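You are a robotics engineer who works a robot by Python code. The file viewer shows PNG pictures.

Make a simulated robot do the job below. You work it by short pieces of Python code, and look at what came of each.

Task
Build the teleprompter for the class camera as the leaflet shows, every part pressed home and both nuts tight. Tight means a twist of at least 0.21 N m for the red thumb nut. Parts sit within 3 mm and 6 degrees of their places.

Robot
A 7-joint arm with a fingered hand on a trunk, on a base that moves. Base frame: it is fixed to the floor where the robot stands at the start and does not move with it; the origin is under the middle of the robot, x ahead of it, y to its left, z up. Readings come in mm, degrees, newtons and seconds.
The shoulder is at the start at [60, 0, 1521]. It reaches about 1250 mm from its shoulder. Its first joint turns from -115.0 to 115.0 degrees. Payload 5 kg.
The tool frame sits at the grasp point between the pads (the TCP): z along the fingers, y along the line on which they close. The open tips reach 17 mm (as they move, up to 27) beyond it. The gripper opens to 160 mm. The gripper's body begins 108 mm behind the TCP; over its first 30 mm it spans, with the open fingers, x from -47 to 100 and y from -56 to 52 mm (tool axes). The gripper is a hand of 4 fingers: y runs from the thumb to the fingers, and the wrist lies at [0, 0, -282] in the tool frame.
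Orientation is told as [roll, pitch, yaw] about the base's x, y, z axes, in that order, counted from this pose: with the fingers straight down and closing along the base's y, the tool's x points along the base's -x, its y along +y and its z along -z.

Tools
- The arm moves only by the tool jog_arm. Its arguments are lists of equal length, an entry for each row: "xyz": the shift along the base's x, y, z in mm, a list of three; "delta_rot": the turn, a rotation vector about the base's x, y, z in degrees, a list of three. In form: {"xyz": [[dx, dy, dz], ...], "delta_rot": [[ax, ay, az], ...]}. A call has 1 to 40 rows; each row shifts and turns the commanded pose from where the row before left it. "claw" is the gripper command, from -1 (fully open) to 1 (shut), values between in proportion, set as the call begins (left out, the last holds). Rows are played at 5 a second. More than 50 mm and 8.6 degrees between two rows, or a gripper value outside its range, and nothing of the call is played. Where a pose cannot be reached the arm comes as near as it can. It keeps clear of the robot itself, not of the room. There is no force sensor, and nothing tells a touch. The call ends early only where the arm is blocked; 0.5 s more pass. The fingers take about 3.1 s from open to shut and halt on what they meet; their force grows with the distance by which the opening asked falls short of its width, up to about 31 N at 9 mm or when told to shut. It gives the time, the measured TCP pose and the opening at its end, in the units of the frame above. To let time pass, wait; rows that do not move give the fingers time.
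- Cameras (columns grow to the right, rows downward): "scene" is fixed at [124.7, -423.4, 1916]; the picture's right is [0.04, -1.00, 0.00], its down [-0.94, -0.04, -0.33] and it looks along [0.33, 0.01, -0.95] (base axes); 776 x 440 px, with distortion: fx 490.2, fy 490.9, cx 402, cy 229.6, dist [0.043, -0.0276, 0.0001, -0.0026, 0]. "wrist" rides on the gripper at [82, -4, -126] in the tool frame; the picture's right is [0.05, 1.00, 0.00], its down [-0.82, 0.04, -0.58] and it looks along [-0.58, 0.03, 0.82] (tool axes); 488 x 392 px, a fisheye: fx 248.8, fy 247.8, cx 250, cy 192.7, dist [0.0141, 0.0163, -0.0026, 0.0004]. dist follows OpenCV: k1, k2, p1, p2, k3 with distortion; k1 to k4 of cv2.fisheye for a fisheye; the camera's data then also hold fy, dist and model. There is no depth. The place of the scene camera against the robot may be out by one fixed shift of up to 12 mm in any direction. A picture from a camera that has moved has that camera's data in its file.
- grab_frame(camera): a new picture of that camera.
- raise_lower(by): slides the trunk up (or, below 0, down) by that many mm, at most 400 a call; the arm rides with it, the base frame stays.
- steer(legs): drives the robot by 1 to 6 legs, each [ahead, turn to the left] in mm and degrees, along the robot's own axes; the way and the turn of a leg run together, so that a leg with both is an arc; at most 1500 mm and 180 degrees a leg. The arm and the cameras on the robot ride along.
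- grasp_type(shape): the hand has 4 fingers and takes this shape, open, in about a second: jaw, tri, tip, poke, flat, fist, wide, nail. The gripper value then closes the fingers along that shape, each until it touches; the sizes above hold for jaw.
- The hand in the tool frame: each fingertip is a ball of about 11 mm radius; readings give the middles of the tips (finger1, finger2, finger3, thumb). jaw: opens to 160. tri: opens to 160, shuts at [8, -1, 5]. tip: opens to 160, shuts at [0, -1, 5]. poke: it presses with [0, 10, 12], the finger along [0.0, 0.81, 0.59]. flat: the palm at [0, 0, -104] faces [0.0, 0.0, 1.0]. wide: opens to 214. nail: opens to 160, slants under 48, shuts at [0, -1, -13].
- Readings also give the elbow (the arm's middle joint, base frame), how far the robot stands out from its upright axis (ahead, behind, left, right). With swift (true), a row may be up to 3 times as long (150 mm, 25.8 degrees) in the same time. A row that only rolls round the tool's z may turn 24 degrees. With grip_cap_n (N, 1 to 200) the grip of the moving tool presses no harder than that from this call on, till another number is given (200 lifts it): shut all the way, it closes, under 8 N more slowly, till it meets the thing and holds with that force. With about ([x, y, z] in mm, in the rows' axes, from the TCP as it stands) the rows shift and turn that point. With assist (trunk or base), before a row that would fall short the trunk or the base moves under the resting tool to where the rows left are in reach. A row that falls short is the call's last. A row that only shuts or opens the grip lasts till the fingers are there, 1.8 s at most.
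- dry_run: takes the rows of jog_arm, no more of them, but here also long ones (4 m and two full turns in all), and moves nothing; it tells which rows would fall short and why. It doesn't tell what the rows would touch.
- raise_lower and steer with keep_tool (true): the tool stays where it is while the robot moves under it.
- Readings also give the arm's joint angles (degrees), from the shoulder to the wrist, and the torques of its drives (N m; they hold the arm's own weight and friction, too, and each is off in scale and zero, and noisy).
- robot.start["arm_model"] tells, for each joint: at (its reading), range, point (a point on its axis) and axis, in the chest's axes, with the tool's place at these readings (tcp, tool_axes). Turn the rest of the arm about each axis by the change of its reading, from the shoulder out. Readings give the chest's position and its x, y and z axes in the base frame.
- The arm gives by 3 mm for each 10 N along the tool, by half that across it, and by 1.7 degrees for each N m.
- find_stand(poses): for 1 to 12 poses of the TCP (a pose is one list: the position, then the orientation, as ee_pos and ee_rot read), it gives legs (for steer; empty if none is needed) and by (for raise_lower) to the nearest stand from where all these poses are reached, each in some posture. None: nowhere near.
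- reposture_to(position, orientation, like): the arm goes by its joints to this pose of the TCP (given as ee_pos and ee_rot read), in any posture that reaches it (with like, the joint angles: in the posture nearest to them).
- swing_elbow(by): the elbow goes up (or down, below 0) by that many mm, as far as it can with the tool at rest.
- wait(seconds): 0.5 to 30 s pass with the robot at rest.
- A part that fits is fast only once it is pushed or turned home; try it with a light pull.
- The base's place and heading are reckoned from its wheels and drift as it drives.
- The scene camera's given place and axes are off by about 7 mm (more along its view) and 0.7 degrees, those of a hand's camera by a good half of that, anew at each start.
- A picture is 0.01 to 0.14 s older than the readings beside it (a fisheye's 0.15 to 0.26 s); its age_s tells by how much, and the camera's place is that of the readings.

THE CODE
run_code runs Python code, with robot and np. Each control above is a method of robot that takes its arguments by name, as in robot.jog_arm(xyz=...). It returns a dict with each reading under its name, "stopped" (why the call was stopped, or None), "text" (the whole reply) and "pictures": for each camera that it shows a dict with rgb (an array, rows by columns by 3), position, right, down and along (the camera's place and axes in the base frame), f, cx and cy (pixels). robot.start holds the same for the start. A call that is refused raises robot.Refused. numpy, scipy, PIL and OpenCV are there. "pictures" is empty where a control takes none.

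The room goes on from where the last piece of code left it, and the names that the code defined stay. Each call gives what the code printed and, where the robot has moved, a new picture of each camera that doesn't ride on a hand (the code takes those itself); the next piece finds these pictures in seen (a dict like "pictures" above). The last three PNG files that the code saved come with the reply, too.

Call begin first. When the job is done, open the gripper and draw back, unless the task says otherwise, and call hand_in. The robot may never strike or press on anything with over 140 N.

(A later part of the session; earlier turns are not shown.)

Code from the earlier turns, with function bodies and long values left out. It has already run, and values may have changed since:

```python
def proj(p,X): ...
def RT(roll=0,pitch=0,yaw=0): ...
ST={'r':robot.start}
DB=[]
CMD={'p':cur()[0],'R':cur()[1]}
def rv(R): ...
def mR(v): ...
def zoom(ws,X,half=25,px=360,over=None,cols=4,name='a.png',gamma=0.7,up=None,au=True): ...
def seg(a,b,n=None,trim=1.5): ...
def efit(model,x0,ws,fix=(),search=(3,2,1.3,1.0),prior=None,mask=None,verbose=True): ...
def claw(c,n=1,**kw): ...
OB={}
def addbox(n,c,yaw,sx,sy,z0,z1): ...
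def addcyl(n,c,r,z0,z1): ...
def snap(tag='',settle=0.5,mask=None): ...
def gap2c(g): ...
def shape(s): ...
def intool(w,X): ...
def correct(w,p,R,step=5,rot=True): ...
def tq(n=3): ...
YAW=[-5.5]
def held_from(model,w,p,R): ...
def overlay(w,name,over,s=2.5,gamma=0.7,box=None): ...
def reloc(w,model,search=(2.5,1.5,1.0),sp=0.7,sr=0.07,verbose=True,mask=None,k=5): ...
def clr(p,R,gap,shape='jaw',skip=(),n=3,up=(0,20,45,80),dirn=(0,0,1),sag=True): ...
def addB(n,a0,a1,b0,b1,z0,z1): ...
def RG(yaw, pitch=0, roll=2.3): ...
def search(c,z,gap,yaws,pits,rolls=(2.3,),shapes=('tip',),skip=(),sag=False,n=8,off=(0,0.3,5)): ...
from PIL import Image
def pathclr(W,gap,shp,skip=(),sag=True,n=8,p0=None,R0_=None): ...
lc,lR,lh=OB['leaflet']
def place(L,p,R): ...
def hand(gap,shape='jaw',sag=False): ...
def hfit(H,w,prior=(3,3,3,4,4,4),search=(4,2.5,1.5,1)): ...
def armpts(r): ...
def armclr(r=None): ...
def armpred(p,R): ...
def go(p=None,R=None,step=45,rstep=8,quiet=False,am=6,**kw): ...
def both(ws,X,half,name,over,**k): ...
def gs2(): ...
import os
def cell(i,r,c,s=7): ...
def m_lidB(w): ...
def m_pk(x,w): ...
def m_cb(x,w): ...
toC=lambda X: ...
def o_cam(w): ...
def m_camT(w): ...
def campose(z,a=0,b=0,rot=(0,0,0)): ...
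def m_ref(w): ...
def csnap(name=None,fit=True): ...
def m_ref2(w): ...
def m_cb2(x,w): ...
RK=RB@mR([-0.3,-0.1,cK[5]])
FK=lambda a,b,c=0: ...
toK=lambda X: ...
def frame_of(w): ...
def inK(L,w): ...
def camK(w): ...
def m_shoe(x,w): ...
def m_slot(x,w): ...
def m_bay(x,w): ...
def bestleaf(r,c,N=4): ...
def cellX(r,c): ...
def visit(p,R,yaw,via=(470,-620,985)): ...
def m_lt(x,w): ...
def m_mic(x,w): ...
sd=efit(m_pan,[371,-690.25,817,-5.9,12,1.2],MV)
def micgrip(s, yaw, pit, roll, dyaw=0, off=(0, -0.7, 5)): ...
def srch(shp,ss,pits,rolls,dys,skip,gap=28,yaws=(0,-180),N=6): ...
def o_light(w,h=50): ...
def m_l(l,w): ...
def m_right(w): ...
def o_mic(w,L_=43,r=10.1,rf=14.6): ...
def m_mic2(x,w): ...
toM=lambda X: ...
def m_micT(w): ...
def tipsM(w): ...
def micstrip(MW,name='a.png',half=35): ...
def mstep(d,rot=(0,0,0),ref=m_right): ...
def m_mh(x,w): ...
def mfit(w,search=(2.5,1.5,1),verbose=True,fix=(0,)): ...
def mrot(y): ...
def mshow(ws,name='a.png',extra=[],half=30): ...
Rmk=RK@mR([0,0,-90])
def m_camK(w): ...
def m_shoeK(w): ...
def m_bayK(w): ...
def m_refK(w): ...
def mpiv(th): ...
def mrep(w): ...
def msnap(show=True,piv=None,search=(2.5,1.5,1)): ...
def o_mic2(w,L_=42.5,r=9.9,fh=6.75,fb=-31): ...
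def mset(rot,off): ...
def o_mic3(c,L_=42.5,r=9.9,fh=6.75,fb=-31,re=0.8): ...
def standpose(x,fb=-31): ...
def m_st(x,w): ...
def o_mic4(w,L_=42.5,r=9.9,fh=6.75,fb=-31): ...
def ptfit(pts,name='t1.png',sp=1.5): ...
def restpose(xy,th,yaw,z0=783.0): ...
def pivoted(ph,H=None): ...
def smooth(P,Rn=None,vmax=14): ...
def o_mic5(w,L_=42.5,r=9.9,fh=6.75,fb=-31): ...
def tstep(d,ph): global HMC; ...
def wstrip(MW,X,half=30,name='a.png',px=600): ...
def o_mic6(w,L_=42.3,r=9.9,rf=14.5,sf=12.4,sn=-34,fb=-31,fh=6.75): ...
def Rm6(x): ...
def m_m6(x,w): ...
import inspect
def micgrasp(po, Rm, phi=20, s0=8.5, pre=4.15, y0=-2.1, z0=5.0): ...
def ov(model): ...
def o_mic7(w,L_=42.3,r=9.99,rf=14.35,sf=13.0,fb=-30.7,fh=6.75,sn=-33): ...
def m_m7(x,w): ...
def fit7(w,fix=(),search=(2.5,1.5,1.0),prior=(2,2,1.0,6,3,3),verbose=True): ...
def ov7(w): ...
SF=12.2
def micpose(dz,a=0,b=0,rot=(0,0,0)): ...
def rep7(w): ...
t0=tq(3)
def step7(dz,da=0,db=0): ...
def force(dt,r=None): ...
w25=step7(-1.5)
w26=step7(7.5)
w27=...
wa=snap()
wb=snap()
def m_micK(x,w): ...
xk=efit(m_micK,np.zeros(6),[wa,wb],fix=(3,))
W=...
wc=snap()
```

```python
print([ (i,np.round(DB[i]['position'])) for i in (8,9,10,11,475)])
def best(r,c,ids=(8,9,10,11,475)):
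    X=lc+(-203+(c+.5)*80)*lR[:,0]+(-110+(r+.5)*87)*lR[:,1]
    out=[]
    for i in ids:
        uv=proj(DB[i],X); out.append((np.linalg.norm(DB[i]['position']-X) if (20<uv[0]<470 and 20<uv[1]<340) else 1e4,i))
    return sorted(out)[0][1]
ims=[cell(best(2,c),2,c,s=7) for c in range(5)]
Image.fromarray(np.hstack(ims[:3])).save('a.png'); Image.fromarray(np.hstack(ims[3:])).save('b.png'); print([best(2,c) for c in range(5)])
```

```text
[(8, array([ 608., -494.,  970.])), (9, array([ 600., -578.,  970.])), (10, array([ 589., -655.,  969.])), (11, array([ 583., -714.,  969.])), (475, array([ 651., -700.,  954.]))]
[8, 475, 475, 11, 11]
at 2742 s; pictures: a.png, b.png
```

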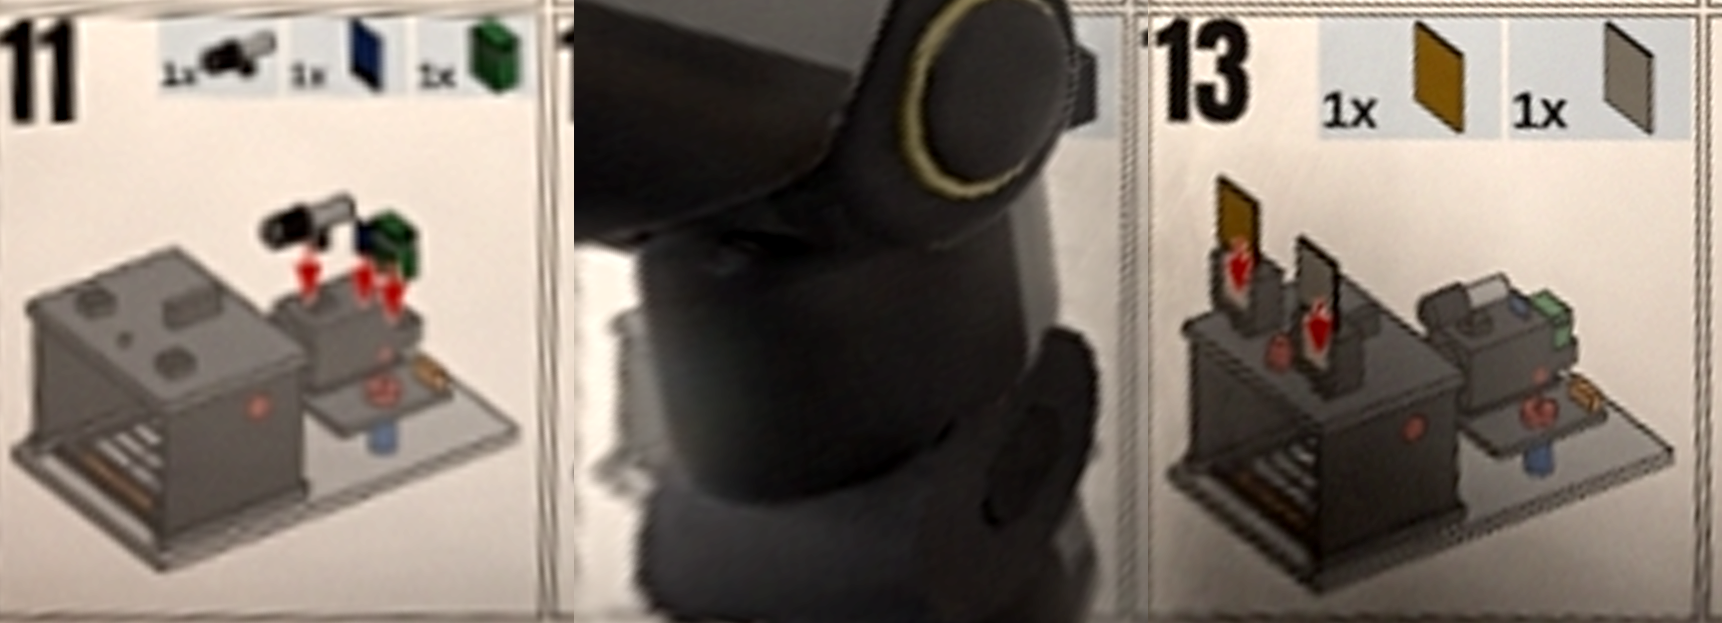

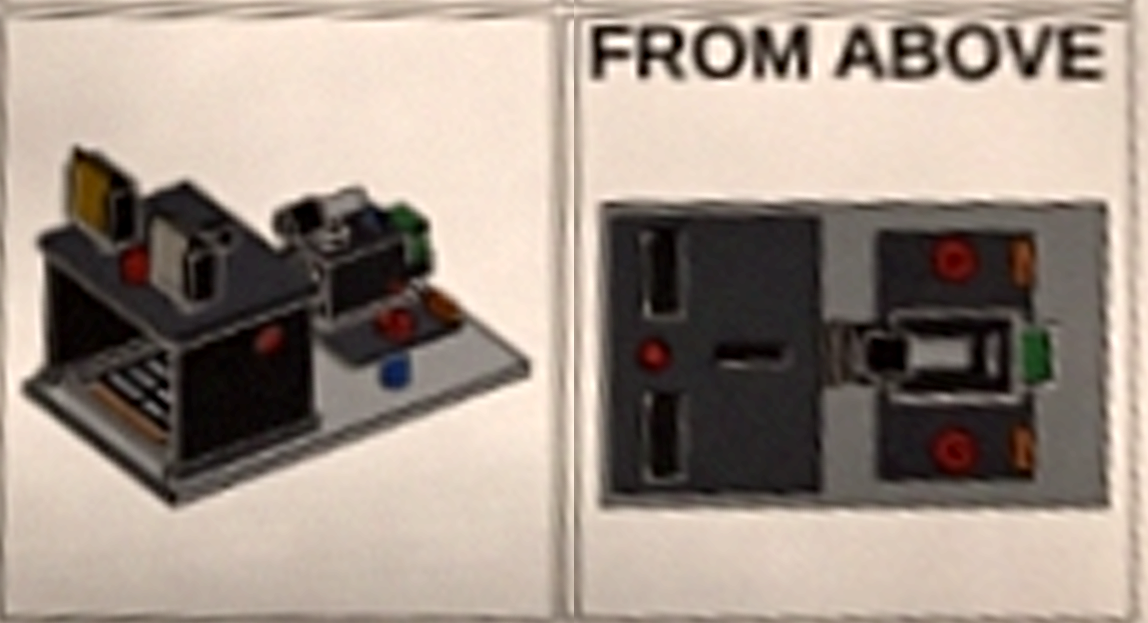

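```python
print(sd,OB['sd'],OB['shold'],OB['white'],OB['whold'],OB['light1'],OB['light1r1'],OB['light1h'],OB['rim0'],OB['rim1'],OB['rim2'],OB['rim3'],sep='\n')
for shp in ('tip','nail'):
    try:
        S=hand(32,shp,False); print(shp); print(np.round(S[(S[:,2]>-75)&(np.abs(S[:,0])<15)],1))
    except Exception as e: print(e)
```

```text
[ 371.26 -690.76  817.27   -6.38   12.17    0.85]
(array([ 371.  , -690.25,  801.  ]), array([[-0.99, -0.1 ,  0.  ],
       [ 0.1 , -0.99,  0.  ],
       [ 0.  ,  0.  ,  1.  ]]), array([12.06,  2.  , 16.  ]))
(array([ 371.  , -690.25,  791.  ]), array([[-0.99, -0.1 ,  0.  ],
       [ 0.1 , -0.99,  0.  ],
       [ 0.  ,  0.  ,  1.  ]]), array([15.08,  4.5 ,  6.  ]))
(array([ 366.85, -728.25,  817.  ]), array([[-0.99, -0.12,  0.  ],
       [ 0.12, -0.99,  0.  ],
       [ 0.  ,  0.  ,  1.  ]]), array([26.64,  2.  , 32.  ]))
(array([ 366.5 , -728.35,  800.  ]), array([[-0.99, -0.11,  0.  ],
       [ 0.11, -0.99,  0.  ],
       [ 0.  ,  0.  ,  1.  ]]), array([29.69,  6.  , 15.  ]))
(array([ 447.31, -686.54,  828.  ]), array([[ 0.99,  0.1 ,  0.  ],
       [-0.1 ,  0.99, -0.  ],
       [-0.  ,  0.  ,  1.  ]]), array([30.5 , 10.25, 25.  ]))
(array([ 476.13, -675.5 ,  826.  ]), array([[ 0.99,  0.1 ,  0.  ],
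       [-0.1 ,  0.99, -0.  ],
       [-0.  ,  0.  ,  1.  ]]), array([ 3. ,  4.5, 23. ]))
(array([ 447.31, -686.54,  794.  ]), array([[ 0.99,  0.1 ,  0.  ],
       [-0.1 ,  0.99, -0.  ],
       [-0.  ,  0.  ,  1.  ]]), array([12., 12.,  9.]))
(array([ 698.75, -563.85,  788.  ]), array([[-0.11,  0.99,  0.  ],
       [-0.99, -0.11, -0.  ],
       [-0.  ,  0.  ,  1.  ]]), array([277.18,   3.  ,   8.  ]))
(array([ 491.9, -820.3,  788. ]), array([[-0.99, -0.11,  0.  ],
       [ 0.11, -0.99,  0.  ],
       [ 0.  ,  0.  ,  1.  ]]), array([177.83,   3.  ,   8.  ]))
(array([ 345.15, -525.65,  788.  ]), array([[ 0.11, -0.99,  0.  ],
       [ 0.99,  0.11,  0.  ],
       [ 0.  ,  0.  ,  1.  ]]), array([277.18,   3.  ,   8.  ]))
(array([ 552. , -269.2,  788. ]), array([[ 0.99,  0.11,  0.  ],
       [-0.11,  0.99, -0.  ],
       [-0.  ,  0.  ,  1.  ]]), array([177.83,   3.  ,   8.  ]))
tip
[[  0.  -28.5   4.   12. ]
 [  0.  -31.5  -1.2  12.2]
 [  0.  -34.4  -6.5  12.5]
 [  0.  -37.4 -11.8  12.8]
 [  0.  -40.4 -17.   13. ]
 [  0.  -40.4 -17.   13. ]
 [  0.  -45.8 -25.6  13.6]
 [  0.  -51.2 -34.1  14.2]
 [  0.  -56.6 -42.7  14.9]
 [  0.  -62.  -51.2  15.5]
 [  0.  -62.  -51.2  15.5]
 [  0.  -55.5 -64.6  15.6]
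 [  0.   26.3   6.   11. ]
 [  0.   30.7   0.8  11.2]
 [  0.   35.2  -4.5  11.5]
 [  0.   39.6  -9.8  11.8]
 [  0.   44.  -15.   12. ]
 [  0.   44.  -15.   12. ]
 [  0.   47.8 -24.   12.2]
 [  0.   51.5 -33.1  12.5]
 [  0.   55.2 -42.2  12.8]
 [  0.   59.  -51.2  13. ]
 [  0.   59.  -51.2  13. ]
 [  0.   53.2 -64.6  13.2]]
nail
[[  0.  -28.5 -14.   12. ]
 [  0.  -34.4 -15.5  12.5]
 [  0.  -40.2 -17.   13. ]
 [  0.  -46.1 -18.5  13.5]
 [  0.  -52.  -20.   14. ]
 [  0.  -52.  -20.   14. ]
 [  0.  -56.5 -29.8  14.4]
 [  0.  -61.  -39.5  14.8]
 [  0.  -65.5 -49.2  15.1]
 [  0.  -70.  -59.   15.5]
 [  0.  -70.  -59.   15.5]
 [  0.  -61.5 -70.5  15.6]
 [  0.   26.  -12.   11. ]
 [  0.   31.9 -14.8  11.4]
 [  0.   37.8 -17.5  11.8]
 [  0.   43.6 -20.2  12.1]
 [  0.   49.5 -23.   12.5]
 [  0.   49.5 -23.   12.5]
 [  0.   54.1 -32.   12.6]
 [  0.   58.8 -41.   12.8]
 [  0.   63.4 -50.   12.9]
 [  0.   68.  -59.   13. ]
 [  0.   68.  -59.   13. ]
 [  0.   60.  -70.5  13.2]]
at 2742 s; pictures: none, as the robot has not moved
```

```python
c=sd[:2] if len(sd)>2 else None
print('width'); search(c,811,31,(-96.4,83.6),(-30,-20,-10,0,10,20,30),rolls=(-12,-7,-2,3,8,13,18),shapes=('tip',),skip=('sd',),sag=True,n=14,off=(0,-1,5))
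print('level'); search(c,811,31,(-96.4,83.6),(-45,-35,-30,-20,-10,0,10,20,30,35,45),rolls=(3,),shapes=('tip','jaw'),skip=('sd',),sag=True,n=8,off=(0,-1,5))
print('thick'); search(c,811,12,(-6.4,-186.4),(-45,-30,-20,-10,0,10,20,30,45),rolls=(6,),shapes=('tip',),skip=('sd',),sag=True,n=6,off=(0,-1,5))
```

```text
width
(-1.8, 'tip', 83.6, -10, -12, [(-1.8, 'light1'), (2.0, 'shold'), (4.0, 'light2r2')])
(-4.1, 'tip', 83.6, -10, -7, [(-4.1, 'light1'), (2.5, 'light2r2'), (3.8, 'shold')])
(-4.6, 'tip', -96.4, -30, 18, [(-4.6, 'light1'), (-4.6, 'light1r2'), (1.1, 'shold')])
(-4.6, 'tip', -96.4, -20, 18, [(-4.6, 'light1'), (-1.4, 'light1r2'), (-1.1, 'light2r1')])
(-5.7, 'tip', 83.6, -10, -2, [(-5.7, 'light1'), (2.2, 'light2r2'), (5.6, 'shold')])
(-5.8, 'tip', -96.4, -10, 18, [(-5.8, 'light1r1'), (-4.6, 'light1'), (-4.0, 'light2r1')])
(-6.2, 'tip', 83.6, 0, -12, [(-6.2, 'light1'), (2.0, 'shold'), (4.5, 'rim2')])
(-6.5, 'tip', 83.6, -10, 3, [(-6.5, 'light1'), (2.9, 'light2r2'), (6.3, 'shold')])
(-7.2, 'tip', 83.6, -10, 8, [(-7.2, 'light1'), (4.2, 'light2r2'), (4.5, 'shold')])
(-7.2, 'tip', 83.6, 10, -12, [(-7.2, 'light1'), (2.0, 'shold'), (2.9, 'light1r2')])
(-8.2, 'tip', -96.4, -20, 13, [(-8.2, 'light1'), (-5.0, 'light2r1'), (-3.5, 'light1r1')])
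(-8.2, 'tip', 83.6, -10, 13, [(-8.2, 'light1'), (2.8, 'shold'), (5.8, 'light2r2')])
(-8.9, 'tip', 83.6, 20, -12, [(-8.9, 'light1'), (-4.1, 'light1r2'), (2.2, 'shold')])
(-9.1, 'tip', 83.6, -10, 18, [(-9.1, 'light1'), (1.1, 'shold'), (6.7, 'table')])
level
(-6.5, 'tip', 83.6, -10, 3, [(-6.5, 'light1'), (2.9, 'light2r2'), (6.3, 'shold')])
(-9.8, 'jaw', 83.6, -10, 3, [(-9.8, 'whold'), (-6.5, 'light1'), (-5.0, 'white')])
(-12.0, 'tip', 83.6, 0, 3, [(-12.0, 'light1'), (6.3, 'shold'), (7.8, 'light1r2')])
(-12.0, 'jaw', 83.6, 0, 3, [(-12.0, 'light1'), (-9.1, 'whold'), (-5.4, 'white')])
(-13.0, 'tip', -96.4, -45, 3, [(-13.0, 'light1r2'), (-12.7, 'light1'), (-8.6, 'light1r1')])
(-13.0, 'jaw', -96.4, -45, 3, [(-13.0, 'light1r2'), (-12.7, 'light1'), (-5.9, 'table')])
(-13.6, 'tip', 83.6, -20, 3, [(-13.6, 'ledge'), (-3.2, 'light2r2'), (-2.8, 'light1')])
(-13.6, 'jaw', 83.6, -20, 3, [(-13.6, 'ledge'), (-9.4, 'whold'), (-4.5, 'white')])
thick
(-12.5, 'tip', -186.4, -45, 6, [(-12.5, 'white'), (-10.8, 'light2'), (-5.6, 'yellow')])
(-12.6, 'tip', -186.4, -20, 6, [(-12.6, 'white'), (-6.6, 'yellow'), (-4.8, 'yhold')])
(-12.6, 'tip', -186.4, -10, 6, [(-12.6, 'white'), (-8.0, 'yellow'), (-4.5, 'yhold')])
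(-12.7, 'tip', -186.4, 0, 6, [(-12.7, 'white'), (-7.1, 'yellow'), (-1.8, 'yhold')])
(-12.7, 'tip', -186.4, 10, 6, [(-12.7, 'white'), (-8.4, 'yellow'), (-4.4, 'yhold')])
(-12.7, 'tip', -186.4, 20, 6, [(-12.7, 'white'), (-6.8, 'yellow'), (-5.2, 'yhold')])
at 2742 s; pictures: none, as the robot has not moved
```

```python
Rsd=mR([0,0,sd[3]]); 
def sdgrasp(h,th,pit,dyaw=0,marg=2.0,sdp=None,Rs=None):
    Rs=Rsd if Rs is None else Rs; sdp=sd[:3] if sdp is None else sdp
    N=np.array([-23.2,0,-h]); T=np.array([12.2+11*np.cos(np.radians(th)),0,11*np.sin(np.radians(th))])
    mid=(N+T)/2; D=np.linalg.norm(T-N); ang=np.degrees(np.arctan2(T[2]-N[2],T[0]-N[0]))
    g=D-22.6; lev=np.degrees(np.arctan2(2.0,D))
    # level pinch with thumb on +u, lean by pit about u, then tilt in the card's plane
    R=mR([0,0,dyaw])@mR([0,-ang,0])@RG(90,pit,lev)
    R=Rs@R; p=sdp+Rs@mid-R@[0,-1.1,5]
    return p,R,g+2*marg,ang
res=[]
for h,th in ((3,12),(4,20),(5,24),(6,28),(7,32),(8,36)):
    for pit in (-6,-9,-12,-15,-18):
        for dy in (0,-4,-8):
            p,R,g,ang=sdgrasp(h,th,pit,dy)
            cc=clr(p,R,g,'tip',skip=('sd',),n=4,up=(0,6,15),sag=True); res.append((h,th,pit,dy,round(ang,1),round(g,1),cc))
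for r in res:
    if r[-1][0][0]>0.5: print(r)
```

```text
(4, 20, -12, -8, np.float64(9.6), np.float64(27.8), [(0.6, 'light2r2'), (1.7, 'light1'), (5.7, 'light2'), (7.7, 'shold')])
(5, 24, -9, -8, np.float64(11.8), np.float64(27.8), [(1.1, 'light1'), (3.0, 'light2r2'), (6.8, 'shold'), (8.6, 'light2')])
(5, 24, -12, -8, np.float64(11.8), np.float64(27.8), [(1.8, 'light2r2'), (2.3, 'light1'), (6.8, 'light2'), (6.8, 'shold')])
(5, 24, -15, -4, np.float64(11.8), np.float64(27.8), [(1.1, 'light1'), (2.3, 'light2r2'), (3.3, 'ledge'), (6.9, 'shold')])
(5, 24, -15, -8, np.float64(11.8), np.float64(27.8), [(0.7, 'light2r2'), (3.6, 'light1'), (4.9, 'ledge'), (5.0, 'light2')])
(6, 28, -6, -8, np.float64(13.9), np.float64(27.9), [(0.8, 'light1'), (5.5, 'light2r2'), (5.9, 'shold'), (10.5, 'rim2')])
(6, 28, -9, -8, np.float64(13.9), np.float64(27.9), [(2.0, 'light1'), (4.3, 'light2r2'), (5.9, 'shold'), (9.8, 'light2')])
(6, 28, -12, -4, np.float64(13.9), np.float64(27.9), [(0.8, 'light1'), (4.8, 'light2r2'), (6.0, 'shold'), (9.4, 'table')])
(6, 28, -12, -8, np.float64(13.9), np.float64(27.9), [(3.1, 'light1'), (3.2, 'light2r2'), (5.9, 'shold'), (8.1, 'light2')])
(6, 28, -15, -4, np.float64(13.9), np.float64(27.9), [(1.9, 'light1'), (2.9, 'ledge'), (3.5, 'light2r2'), (6.0, 'shold')])
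(6, 28, -15, -8, np.float64(13.9), np.float64(27.9), [(2.1, 'light2r2'), (4.3, 'light1'), (5.5, 'ledge'), (5.9, 'shold')])
(7, 32, -6, -8, np.float64(16.0), np.float64(27.9), [(2.0, 'light1'), (5.0, 'shold'), (6.8, 'light2r2'), (8.0, 'table')])
(7, 32, -9, -4, np.float64(16.0), np.float64(27.9), [(1.1, 'light1'), (5.1, 'shold'), (7.3, 'light2r2'), (8.5, 'table')])
(7, 32, -9, -8, np.float64(16.0), np.float64(27.9), [(3.1, 'light1'), (5.0, 'shold'), (5.8, 'light2r2'), (9.3, 'rim2')])
(7, 32, -12, -4, np.float64(16.0), np.float64(27.9), [(2.0, 'light1'), (5.1, 'shold'), (6.0, 'light2r2'), (7.7, 'table')])
(7, 32, -12, -8, np.float64(16.0), np.float64(27.9), [(4.2, 'light1'), (4.7, 'light2r2'), (5.0, 'shold'), (9.0, 'table')])
(7, 32, -15, -4, np.float64(16.0), np.float64(27.9), [(2.5, 'ledge'), (3.0, 'light1'), (4.8, 'light2r2'), (5.1, 'shold')])
(7, 32, -15, -8, np.float64(16.0), np.float64(27.9), [(3.7, 'light2r2'), (5.0, 'shold'), (5.3, 'light1'), (5.8, 'ledge')])
(8, 36, -6, 0, np.float64(18.1), np.float64(28.0), [(0.6, 'light1'), (4.3, 'shold'), (5.9, 'table'), (8.0, 'rim2')])
(8, 36, -6, -4, np.float64(18.1), np.float64(28.0), [(1.8, 'light1'), (4.2, 'shold'), (7.6, 'table'), (8.1, 'rim2')])
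(8, 36, -6, -8, np.float64(18.1), np.float64(28.0), [(3.4, 'light1'), (4.1, 'shold'), (5.3, 'table'), (8.2, 'rim2')])
(8, 36, -9, 0, np.float64(18.1), np.float64(28.0), [(1.1, 'light1'), (4.3, 'shold'), (5.1, 'table'), (8.0, 'rim2')])
(8, 36, -9, -4, np.float64(18.1), np.float64(28.0), [(2.6, 'light1'), (4.2, 'shold'), (7.0, 'table'), (8.0, 'rim2')])
(8, 36, -9, -8, np.float64(18.1), np.float64(28.0), [(4.1, 'shold'), (4.3, 'light1'), (6.6, 'table'), (7.3, 'light2r2')])
(8, 36, -12, 0, np.float64(18.1), np.float64(28.0), [(1.7, 'light1'), (4.3, 'shold'), (4.5, 'table'), (7.5, 'ledge')])
(8, 36, -12, -4, np.float64(18.1), np.float64(28.0), [(3.4, 'light1'), (4.2, 'shold'), (6.4, 'table'), (7.4, 'light2r2')])
(8, 36, -12, -8, np.float64(18.1), np.float64(28.0), [(4.1, 'shold'), (5.3, 'light1'), (6.3, 'light2r2'), (7.8, 'table')])
(8, 36, -15, -4, np.float64(18.1), np.float64(28.0), [(2.2, 'ledge'), (4.2, 'light1'), (4.2, 'shold'), (5.9, 'table')])
(8, 36, -15, -8, np.float64(18.1), np.float64(28.0), [(4.1, 'shold'), (5.3, 'light2r2'), (5.8, 'ledge'), (6.3, 'light1')])
at 2742 s; pictures: none, as the robot has not moved
```

```python
print(OB['battery'],OB['gbar'],OB['khold'],OB['ghold'],OB['mhold'],sep='\n')
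claw(gap2c(150),3)
WB=[]
for p,R,y in [([560,-471,905],RG(-2.5,-20,0),-2.5),([547,-490,905],RG(-92.5,-20,0),-92.5),([535,-471,905],RG(-182.5,-10,0),-182.5)]:
    print(clr(np.array(p,float),R,150,'jaw',n=2,up=(0,)),armpred(p,R))
```

```text
(array([ 547.2, -471. ,  807.5]), array([[ 1.  ,  0.04,  0.  ],
       [-0.04,  1.  , -0.  ],
       [-0.  ,  0.  ,  1.  ]]), array([11. , 19. , 22.5]))
(array([ 585., -682.,  789.]), array([[ 0.99,  0.11,  0.  ],
       [-0.11,  0.99, -0.  ],
       [-0.  ,  0.  ,  1.  ]]), array([50.,  4.,  4.]))
(array([ 465.21, -384.  ,  801.5 ]), array([[-0.99, -0.11,  0.  ],
       [ 0.11, -0.99,  0.  ],
       [ 0.  ,  0.  ,  1.  ]]), array([88.8,  5.5, 16.5]))
(array([ 460.7 , -426.56,  804.  ]), array([[-0.99, -0.11,  0.  ],
       [ 0.11, -0.99,  0.  ],
       [ 0.  ,  0.  ,  1.  ]]), array([91.6,  5.5, 19. ]))
(array([ 448.43, -787.88,  792.  ]), array([[ 0.99,  0.12,  0.  ],
       [-0.12,  0.99, -0.  ],
       [-0.  ,  0.  ,  1.  ]]), array([12., 11.,  7.]))
(p, R, yaw, via=(470, -620, 985))
[(60.1, 'khold'), (68.8, 'ghold')] (262.8, 'shelf')
[(83.8, 'ghold'), (84.4, 'battery')] (201.7, 'shelf')
[(71.1, 'khold'), (78.5, 'ghold')] (171.3, 'shelf')
at 2744 s; pictures: scene
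```

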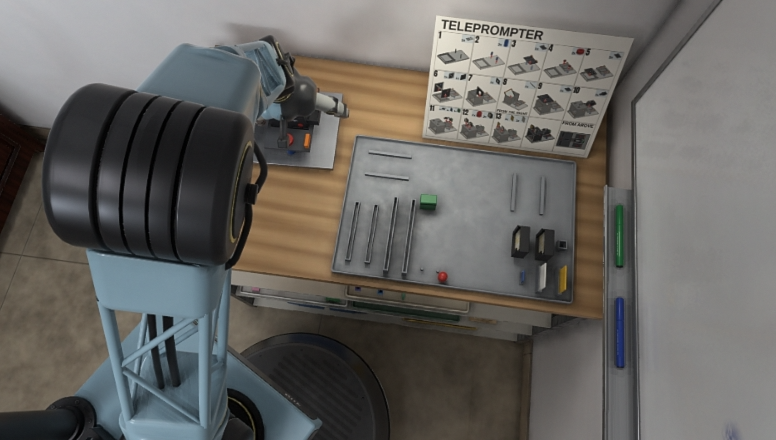

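```python
go([600,-300,985],RT(0,0,-3),quiet=True); go([560,-471,940],RG(-2.5,-20,0),quiet=True)
go([560,-471,875],step=20,quiet=True); b1=snap()
go([547,-490,900],RG(-92.5,-20,0),quiet=True); go([547,-490,870],step=15,quiet=True); b2=snap(); YAW[0]=-92
go([540,-471,900],RG(-150,-10,0),quiet=True); go([535,-471,875],RG(-182.5,-10,0),step=15,quiet=True); b3=snap(); YAW[0]=-182
print(armclr())
zoom([b1,b2,b3],[547.2,-471,808],half=45,px=520,name='a.png',up=[0,0,1],gamma=0.6)
```

```text
(159.5, 'shelf')
at 2757 s; pictures: scene, a.png
```

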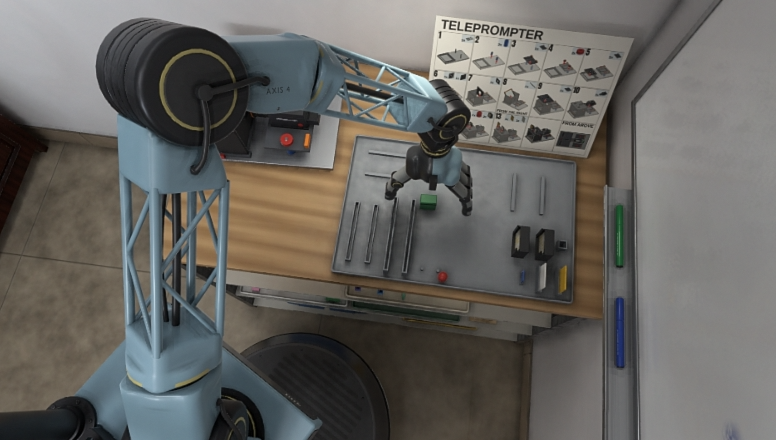

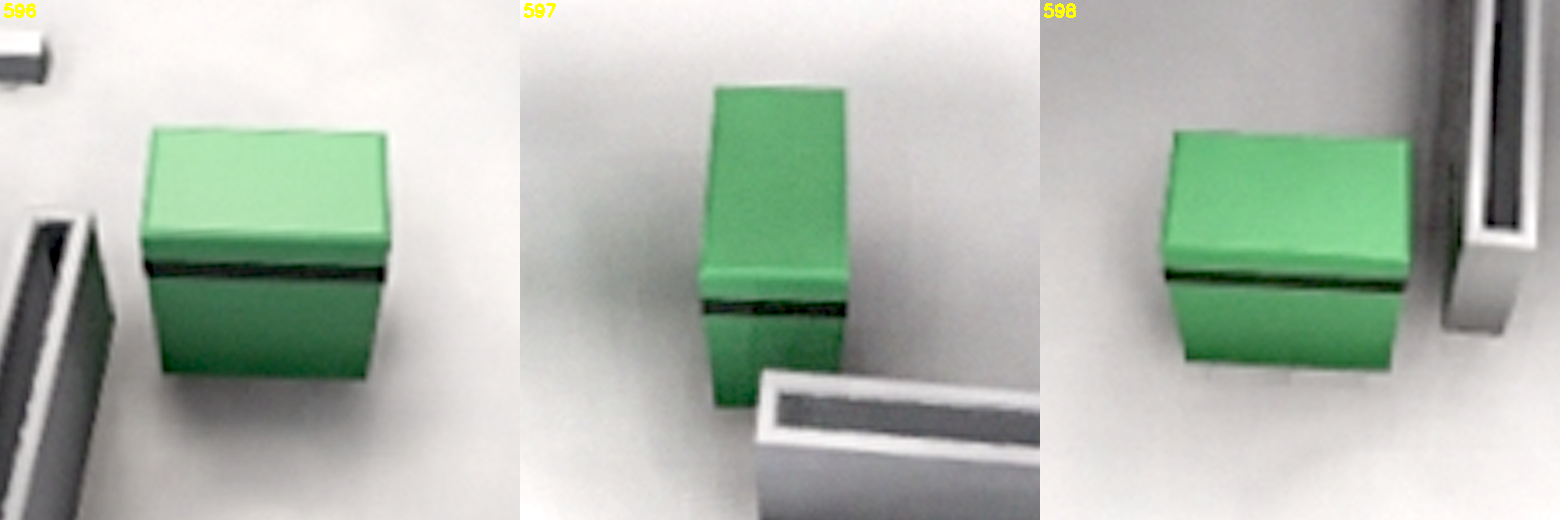

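```python
def o_bat(w,hx=11,hy=18.5,h=45,vis=None):
    c=w['position']; L=[]
    sx=1 if c[0]>hx else (-1 if c[0]<-hx else 0); sy=1 if c[1]>hy else (-1 if c[1]<-hy else 0)
    if vis is not None: sx,sy=vis
    for s in (1,-1):
        if s!=sx: L.append(seg([s*hx,-hy+2,0],[s*hx,hy-2,0],10))
        else: L.append(seg([s*hx,-hy+2,-h],[s*hx,hy-2,-h],10))
        if s!=sy: L.append(seg([-hx+2,s*hy,0],[hx-2,s*hy,0],7))
        else: L.append(seg([-hx+2,s*hy,-h],[hx-2,s*hy,-h],7))
    for a in (1,-1):
        for b in (1,-1):
            if (a==sx)!=(b==sy): L.append(seg([a*hx,b*hy,-2],[a*hx,b*hy,-h+2],12))
    return L
def m_bat(x,w):
    R=mR([0,0,x[3]]); c=R.T@(w['position']-x[:3])
    if 'batvis' not in w: w['batvis']=(1 if c[0]>x[4] else (-1 if c[0]<-x[4] else 0),1 if c[1]>x[5] else (-1 if c[1]<-x[5] else 0))
    return place(o_bat({'position':c},x[4],x[5],x[6],w['batvis']),x[:3],R)
bt=efit(m_bat,[547.2,-471,830,-2.5,11,18.5,45],[b1,b2,b3],search=(6,4,2.5,1.5,1))
for w in (b1,b2,b3): efit(m_bat,bt,[w],fix=(2,4,5,6))
ims=[]
for w in (b1,b2,b3):
    zoom([w],[547.2,-465,808],half=45,px=520,name='t1.png',up=[0,0,1],gamma=0.6,over=ov(m_bat(bt,w))); ims.append(np.array(Image.open('t1.png')))
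os.remove('t1.png'); Image.fromarray(np.hstack(ims)).save('a.png')
```

```text
[ 547.18 -472.3   829.71   -3.85   11.07   19.07   43.9 ] mad 0.25 n 150 sd [0.06 0.06 0.12 0.24 0.06 0.06 0.28]
[ 547.1  -472.06  829.71   -2.68   11.07   19.07   43.9 ] mad 0.13 n 58 sd [0.08 0.06 0.35]
[ 547.77 -472.36  829.71   -1.92   11.07   19.07   43.9 ] mad 0.15 n 51 sd [0.07 0.13 0.28]
[ 546.92 -472.96  829.71   -3.02   11.07   19.07   43.9 ] mad 0.15 n 56 sd [0.09 0.07 0.44]
at 2757 s; pictures: a.png
```

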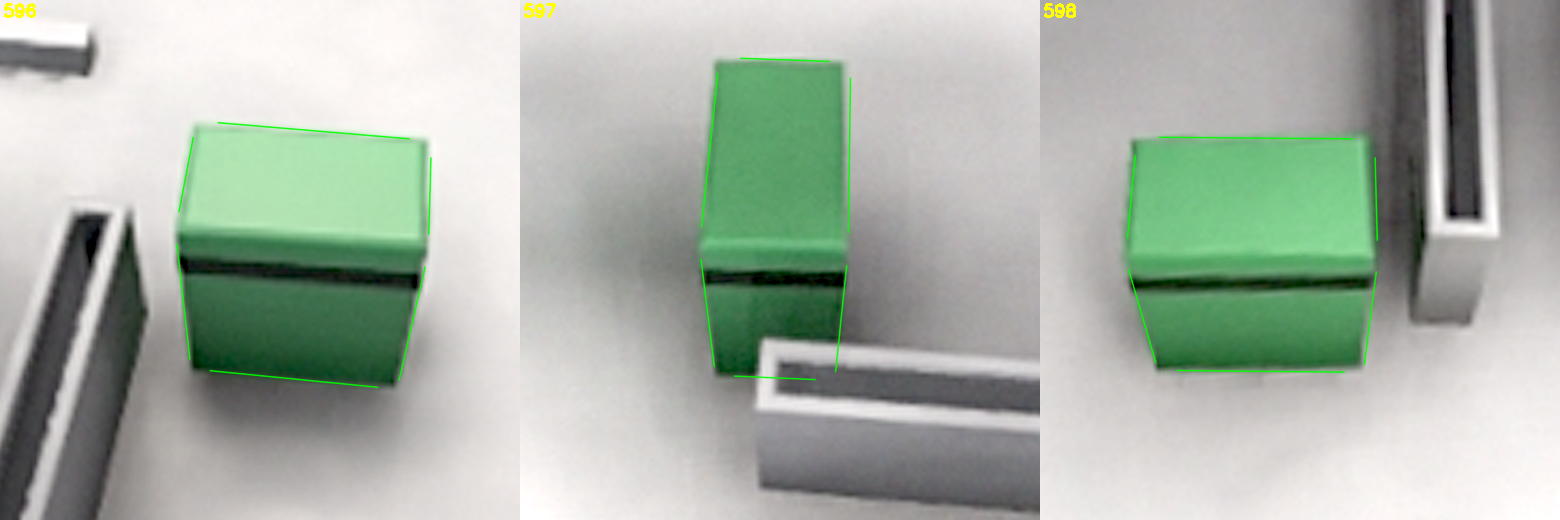

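```python
bt=np.array([547.2,-472.3,829.7,-2.6,11.05,19.05,44.0])
def setbat(): addbox('battery',bt[:2],bt[3],bt[4],bt[5],bt[2]-bt[6],bt[2])
setbat(); print(OB['battery'])
Rg=RG(-92.6,0,3.0); pg=bt[:3]+[0,0,-11]-Rg@[0,-1.1,5]
print(clr(pg,Rg,36,'tip',skip=('battery',),n=3), clr(pg+[10,-70,0],Rg,36,'tip',skip=('battery',),n=3))
go(pg+[0,0,70],RG(-140,0,3),quiet=True); go(pg+[0,0,60],Rg,quiet=True); YAW[0]=-92
shape('tip'); claw(gap2c(36),4)
go(pg+[0,0,25],step=12,quiet=True); w=snap(); x=efit(m_bat,bt,[w],fix=(2,4,5,6))
pg=x[:3]+[0,0,-11]-Rg@[0,-1.1,5]; correct(w,pg,Rg,step=8); w=snap(); x=efit(m_bat,x,[w],fix=(2,4,5,6))
print(intool(w,x[:3]+[0,0,-11]),w['tips'].ravel())
overlay(w,'a.png',ov(m_bat(x,w)),s=2.5)
```

```text
(array([ 547.2, -472.3,  807.7]), array([[ 1.  ,  0.05,  0.  ],
       [-0.05,  1.  , -0.  ],
       [-0.  ,  0.  ,  1.  ]]), array([ 5.53,  9.53, 22.  ]))
[(20.3, 'ghold'), (21.2, 'table'), (30.5, 'cbar1')] [(21.2, 'table'), (35.3, 'rim0'), (47.2, 'leaflet')]
[ 547.67 -472.52  829.7    -2.2    11.05   19.05   44.  ] mad 0.11 n 52 sd [0.06 0.1  0.29]
[ 548.68 -471.82  829.7    -2.3    11.05   19.05   44.  ] mad 0.20 n 52 sd [0.06 0.14 0.25]
[ 0.52 -0.77  3.18] [ 30.  122.4 -13.   -0.2  28.7   6.  -30.5 125.  -15.9  -0.2 -31.1   4.6]
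at 2769 s; pictures: scene, a.png
```

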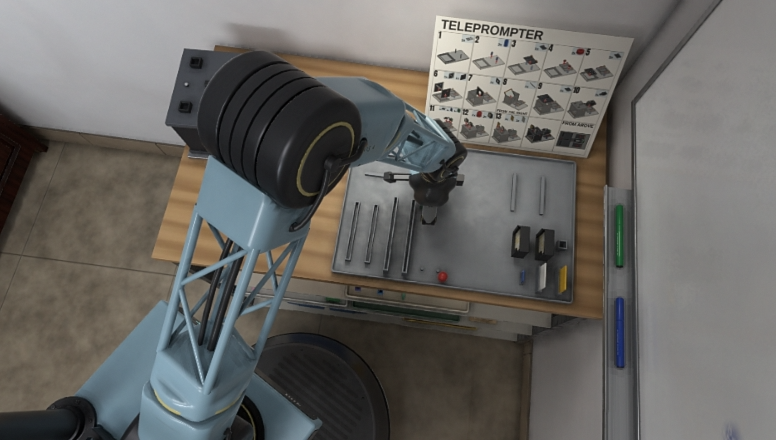

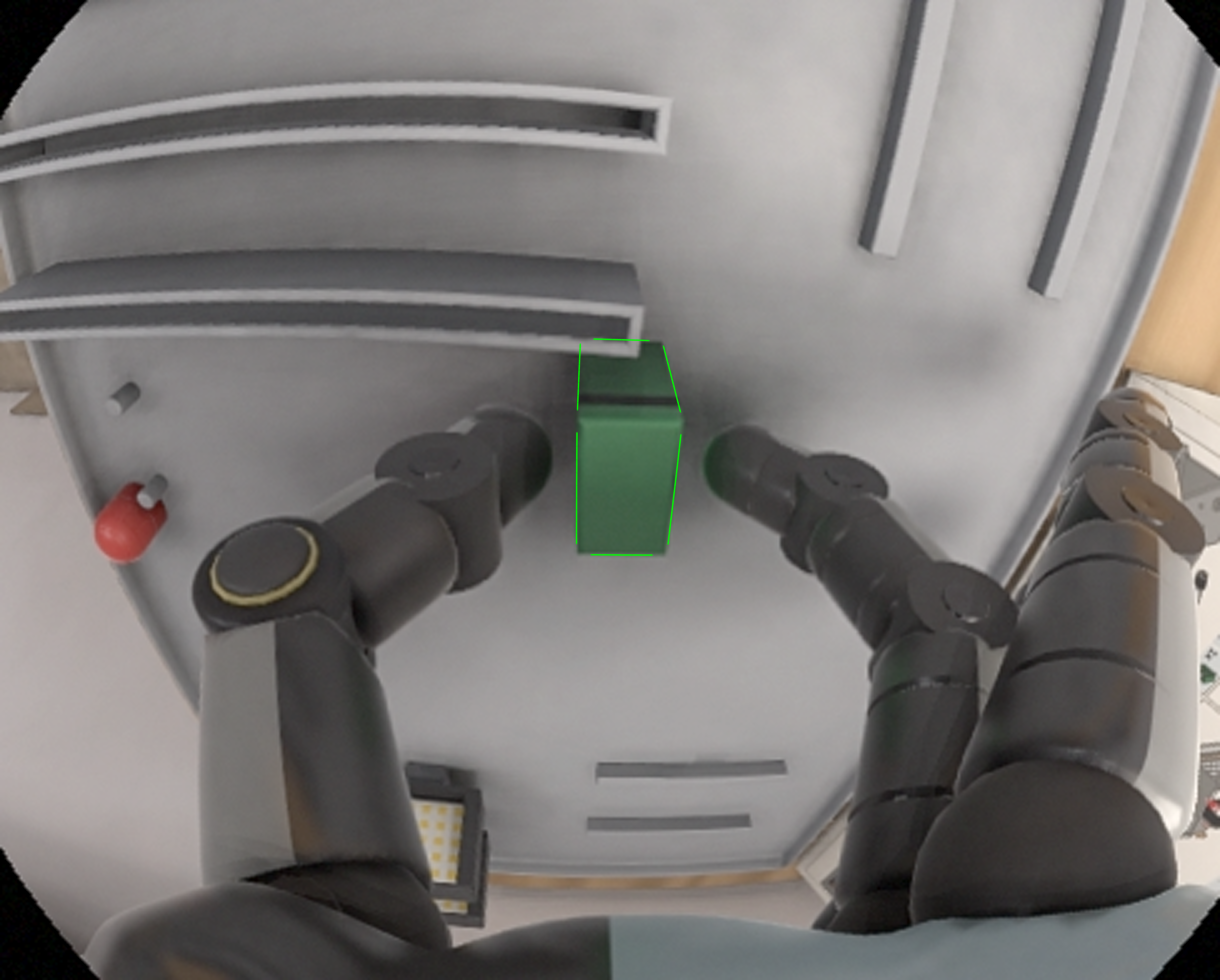

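```python
def setbat(): addbox('battery',bt[:2],bt[3],2*bt[4],2*bt[5],bt[2]-bt[6],bt[2])
go(CMD['p']+[0,0,1],step=2,quiet=True)
claw(1,1,grip_cap_n=6); claw(1,2); claw(1,2,grip_cap_n=14); print(ST['r']['finger_gap'])
p_=CMD['p'].copy()
go(p_+[0,0,6],step=3,quiet=True); w=snap(); x1=efit(m_bat,x+[0,0,6,0,0,0,0],[w],fix=(2,4,5,6))
smooth([p_+[-8,-85,6]],vmax=14); w=snap(); x2=efit(m_bat,x1+[-8,-85,0,0,0,0,0],[w],fix=(2,4,5,6))
overlay(w,'a.png',ov(m_bat(x2,w)),s=2)
```

```text
19.0
[ 548.77 -473.02  835.7    -0.16   11.05   19.05   44.  ] mad 0.22 n 38 sd [0.08 0.11 0.29]
[ 542.06 -558.67  835.7    -0.3    11.05   19.05   44.  ] mad 0.22 n 42 sd [0.11 0.09 0.35]
at 2777 s; pictures: scene, a.png
```

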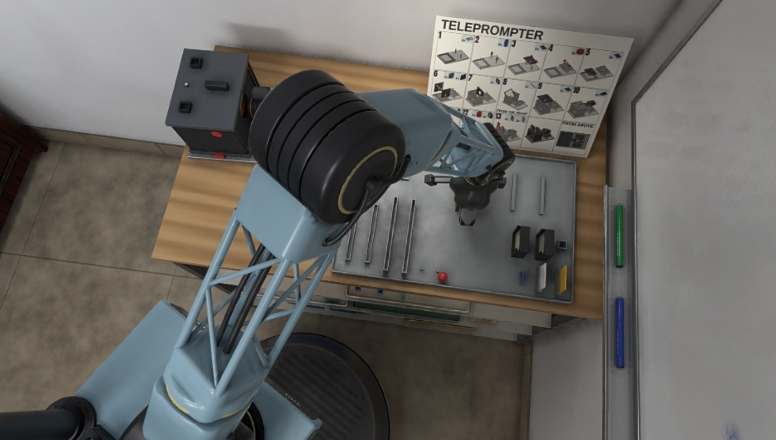

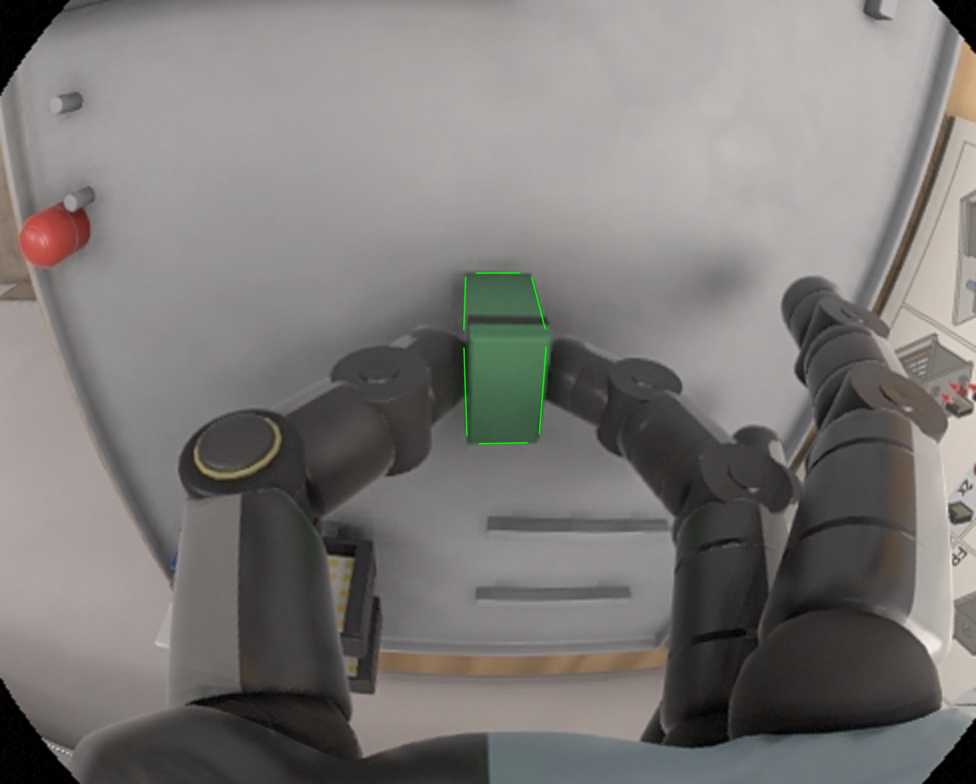

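```python
go(CMD['p']+[0,0,-6.5],step=2,quiet=True); robot.wait(seconds=0.5); claw(gap2c(40),3,grip_cap_n=200)
go(CMD['p']+[0,0,45],step=12,quiet=True); w=snap(); bt=efit(m_bat,np.r_[x2[:2],829.7,x2[3:]],[w],fix=(2,4,5,6),search=(4,2.5,1.5,1)); setbat()
print(OB['bayB'],OB['camB'],sep='\n')
for pit in (0,-8,-15,-22):
  for dep in (7,10):
    R=RK@RG(90,pit,2.2); p=FK(0,-56.5,-7-dep)-R@[0,-1.1,5]
    print(pit,dep,clr(p,R,46,'tip',n=4,up=(0,10,30),sag=True),armpred(p,R),armpred(p+[0,0,60],R))
```

```text
[ 541.32 -558.21  829.7    -2.78   11.05   19.05   44.  ] mad 0.13 n 58 sd [0.09 0.09 0.32]
(array([ 745.29, -189.63,  862.  ]), array([[ 1.  ,  0.06,  0.  ],
       [-0.06,  1.  , -0.  ],
       [-0.  ,  0.  ,  1.  ]]), array([22., 15., 14.]))
(array([ 748.69, -133.08,  872.5 ]), array([[ 1.  ,  0.06,  0.  ],
       [-0.06,  1.  , -0.  ],
       [-0.  ,  0.  ,  1.  ]]), array([29.05, 42.45, 31.5 ]))
0 7 [(2.8, 'camB'), (6.5, 'bayB'), (24.2, 'tabF'), (25.8, 'tabN')] (87.8, 'shelf') (59.1, 'shelf')
0 10 [(2.8, 'camB'), (4.4, 'bayB'), (21.5, 'tabF'), (23.1, 'tabN')] (88.9, 'shelf') (60.7, 'shelf')
-8 7 [(2.8, 'camB'), (6.5, 'bayB'), (24.2, 'tabF'), (25.8, 'tabN')] (88.0, 'shelf') (59.7, 'shelf')
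-8 10 [(2.8, 'camB'), (4.4, 'bayB'), (21.5, 'tabF'), (23.1, 'tabN')] (89.1, 'shelf') (61.4, 'shelf')
-15 7 [(2.7, 'camB'), (6.5, 'bayB'), (24.2, 'tabF'), (25.8, 'tabN')] (90.4, 'shelf') (63.1, 'shelf')
-15 10 [(2.7, 'camB'), (4.4, 'bayB'), (21.5, 'tabF'), (23.1, 'tabN')] (91.6, 'shelf') (64.5, 'shelf')
-22 7 [(2.7, 'camB'), (6.5, 'bayB'), (24.2, 'tabF'), (25.8, 'tabN')] (94.8, 'shelf') (68.0, 'shelf')
-22 10 [(2.7, 'camB'), (4.4, 'bayB'), (21.5, 'tabF'), (23.1, 'tabN')] (95.9, 'shelf') (69.6, 'shelf')
at 2782 s; pictures: scene
```

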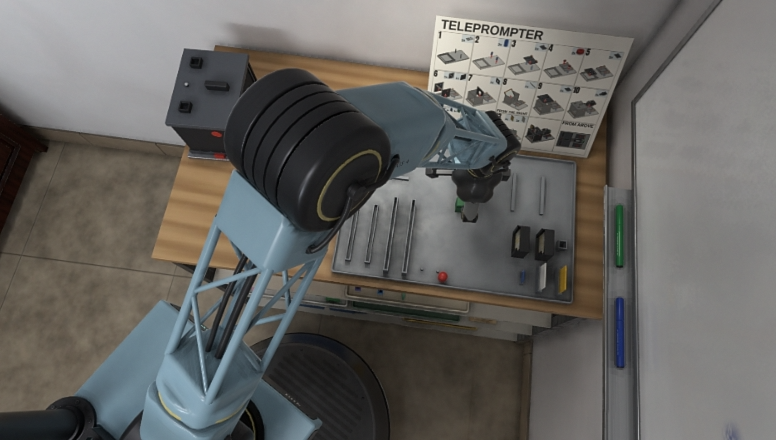

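```python
Rg=RG(bt[3],-8,2.0); DEP=9; pg=bt[:3]+[0,0,-DEP]-Rg@[0,-1.1,5]
print(clr(pg,Rg,50,'tip',skip=('battery',),n=3))
go(pg+[0,0,70],Rg,quiet=True); YAW[0]=-3; claw(gap2c(50),2)
go(pg+[0,0,25],step=12,quiet=True); w=snap(); x=efit(m_bat,bt,[w],fix=(2,4,5,6),search=(4,2.5,1.5,1))
pg=x[:3]+[0,0,-DEP]-Rg@[0,-1.1,5]; correct(w,pg,Rg,step=8); w=snap(); x=efit(m_bat,x,[w],fix=(2,4,5,6),search=(4,2.5,1.5,1))
print(intool(w,x[:3]+[0,0,-DEP]),w['tips'].ravel())
overlay(w,'a.png',ov(m_bat(x,w)),s=2)
```

```text
[(-0.3, 'ghold'), (23.4, 'table'), (31.4, 'khold')]
[ 542.22 -556.22  829.7    -2.03   11.05   19.05   44.  ] mad 0.15 n 58 sd [0.08 0.06 0.44]
[ 542.63 -556.36  829.7    -2.1    11.05   19.05   44.  ] mad 0.18 n 58 sd [0.11 0.05 0.39]
[-0.2  -1.38  5.86] [ 30.  122.5 -12.    0.1  35.2   6.  -29.9 122.5 -12.4   0.1 -37.4   4. ]
at 2789 s; pictures: scene, a.png
```

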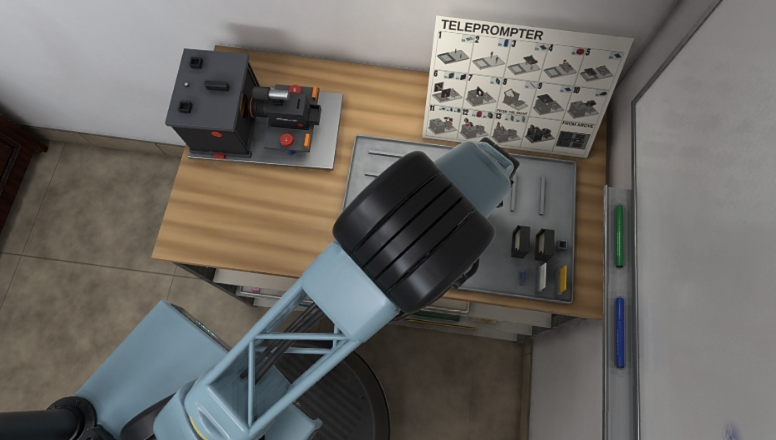

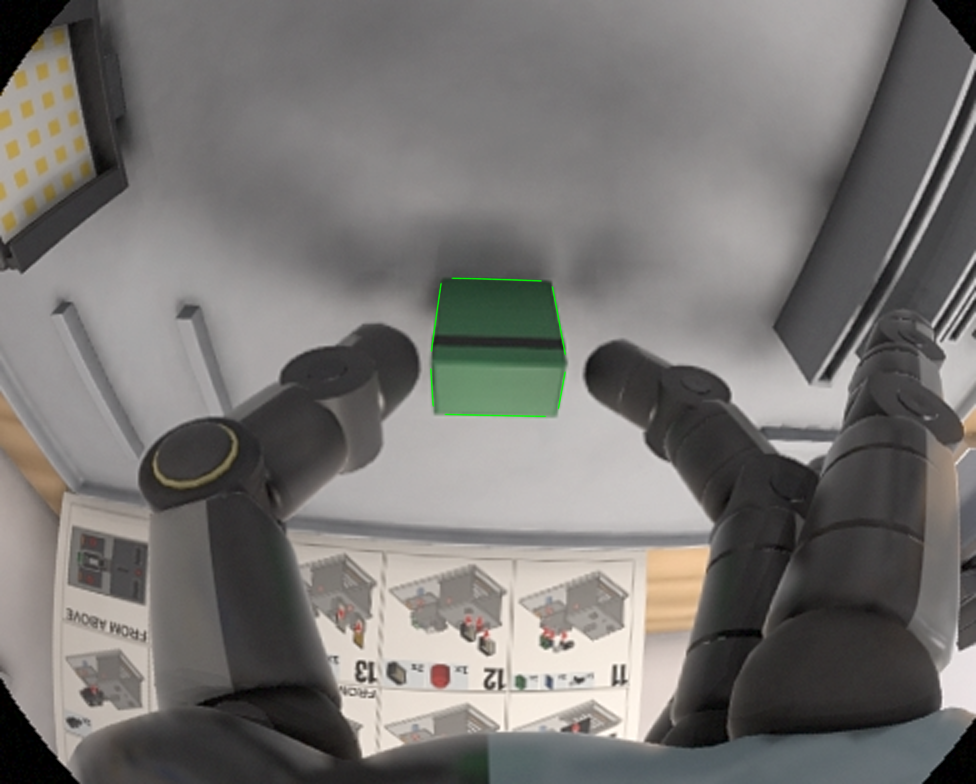

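```python
go(CMD['p']+[0,0,-0.5],step=2,quiet=True)
claw(1,1,grip_cap_n=6); claw(1,2); claw(1,3,grip_cap_n=22); print(ST['r']['finger_gap'])
wg=snap(); xg=efit(m_bat,x,[wg],fix=(2,4,5,6))
def o_batH(w): return o_bat(w,11.05,19.05,44,(-1,0))
HB=held_from(o_batH,wg,xg[:3],mR([0,0,xg[3]])); HB.R0=HB.R.copy()
go(CMD['p']+[0,0,40],step=8,quiet=True); w=snap(); hfit(HB,w,prior=(2,2,1.5,4,6,4))
robot.wait(seconds=2); w=snap(); hfit(HB,w,prior=(2,2,1.5,4,6,4)); print(rv(HB.world(w)[1]))
both([w],HB.world(w)[0]+[0,0,-15],40,'a.png',HB.over(w)); os.remove('t1.png'); os.remove('t2.png')
```

```text
33.4
[ 544.08 -555.09  829.7    -1.75   11.05   19.05   44.  ] mad 0.27 n 37 sd [0.13 0.08 0.46]
t 2795.4 gap 33.4 H.p [-3.26  1.71 -4.28] H.rot [0.98 0.91 0.88] tips in part [-31.49  93.26  -9.16  -1.65  26.26  -8.95  26.95 101.38   4.19  -2.4  -29.57  -9.86]
t 2797.9 gap 33.4 H.p [-3.14  1.73 -4.43] H.rot [1.02 0.83 0.86] tips in part [-31.34  93.26  -9.18  -1.51  26.25  -9.06  27.12 101.36   4.1   -2.27 -29.58 -10.01]
[-0.88  0.89 -2.69]
at 2798 s; pictures: scene, a.png
```

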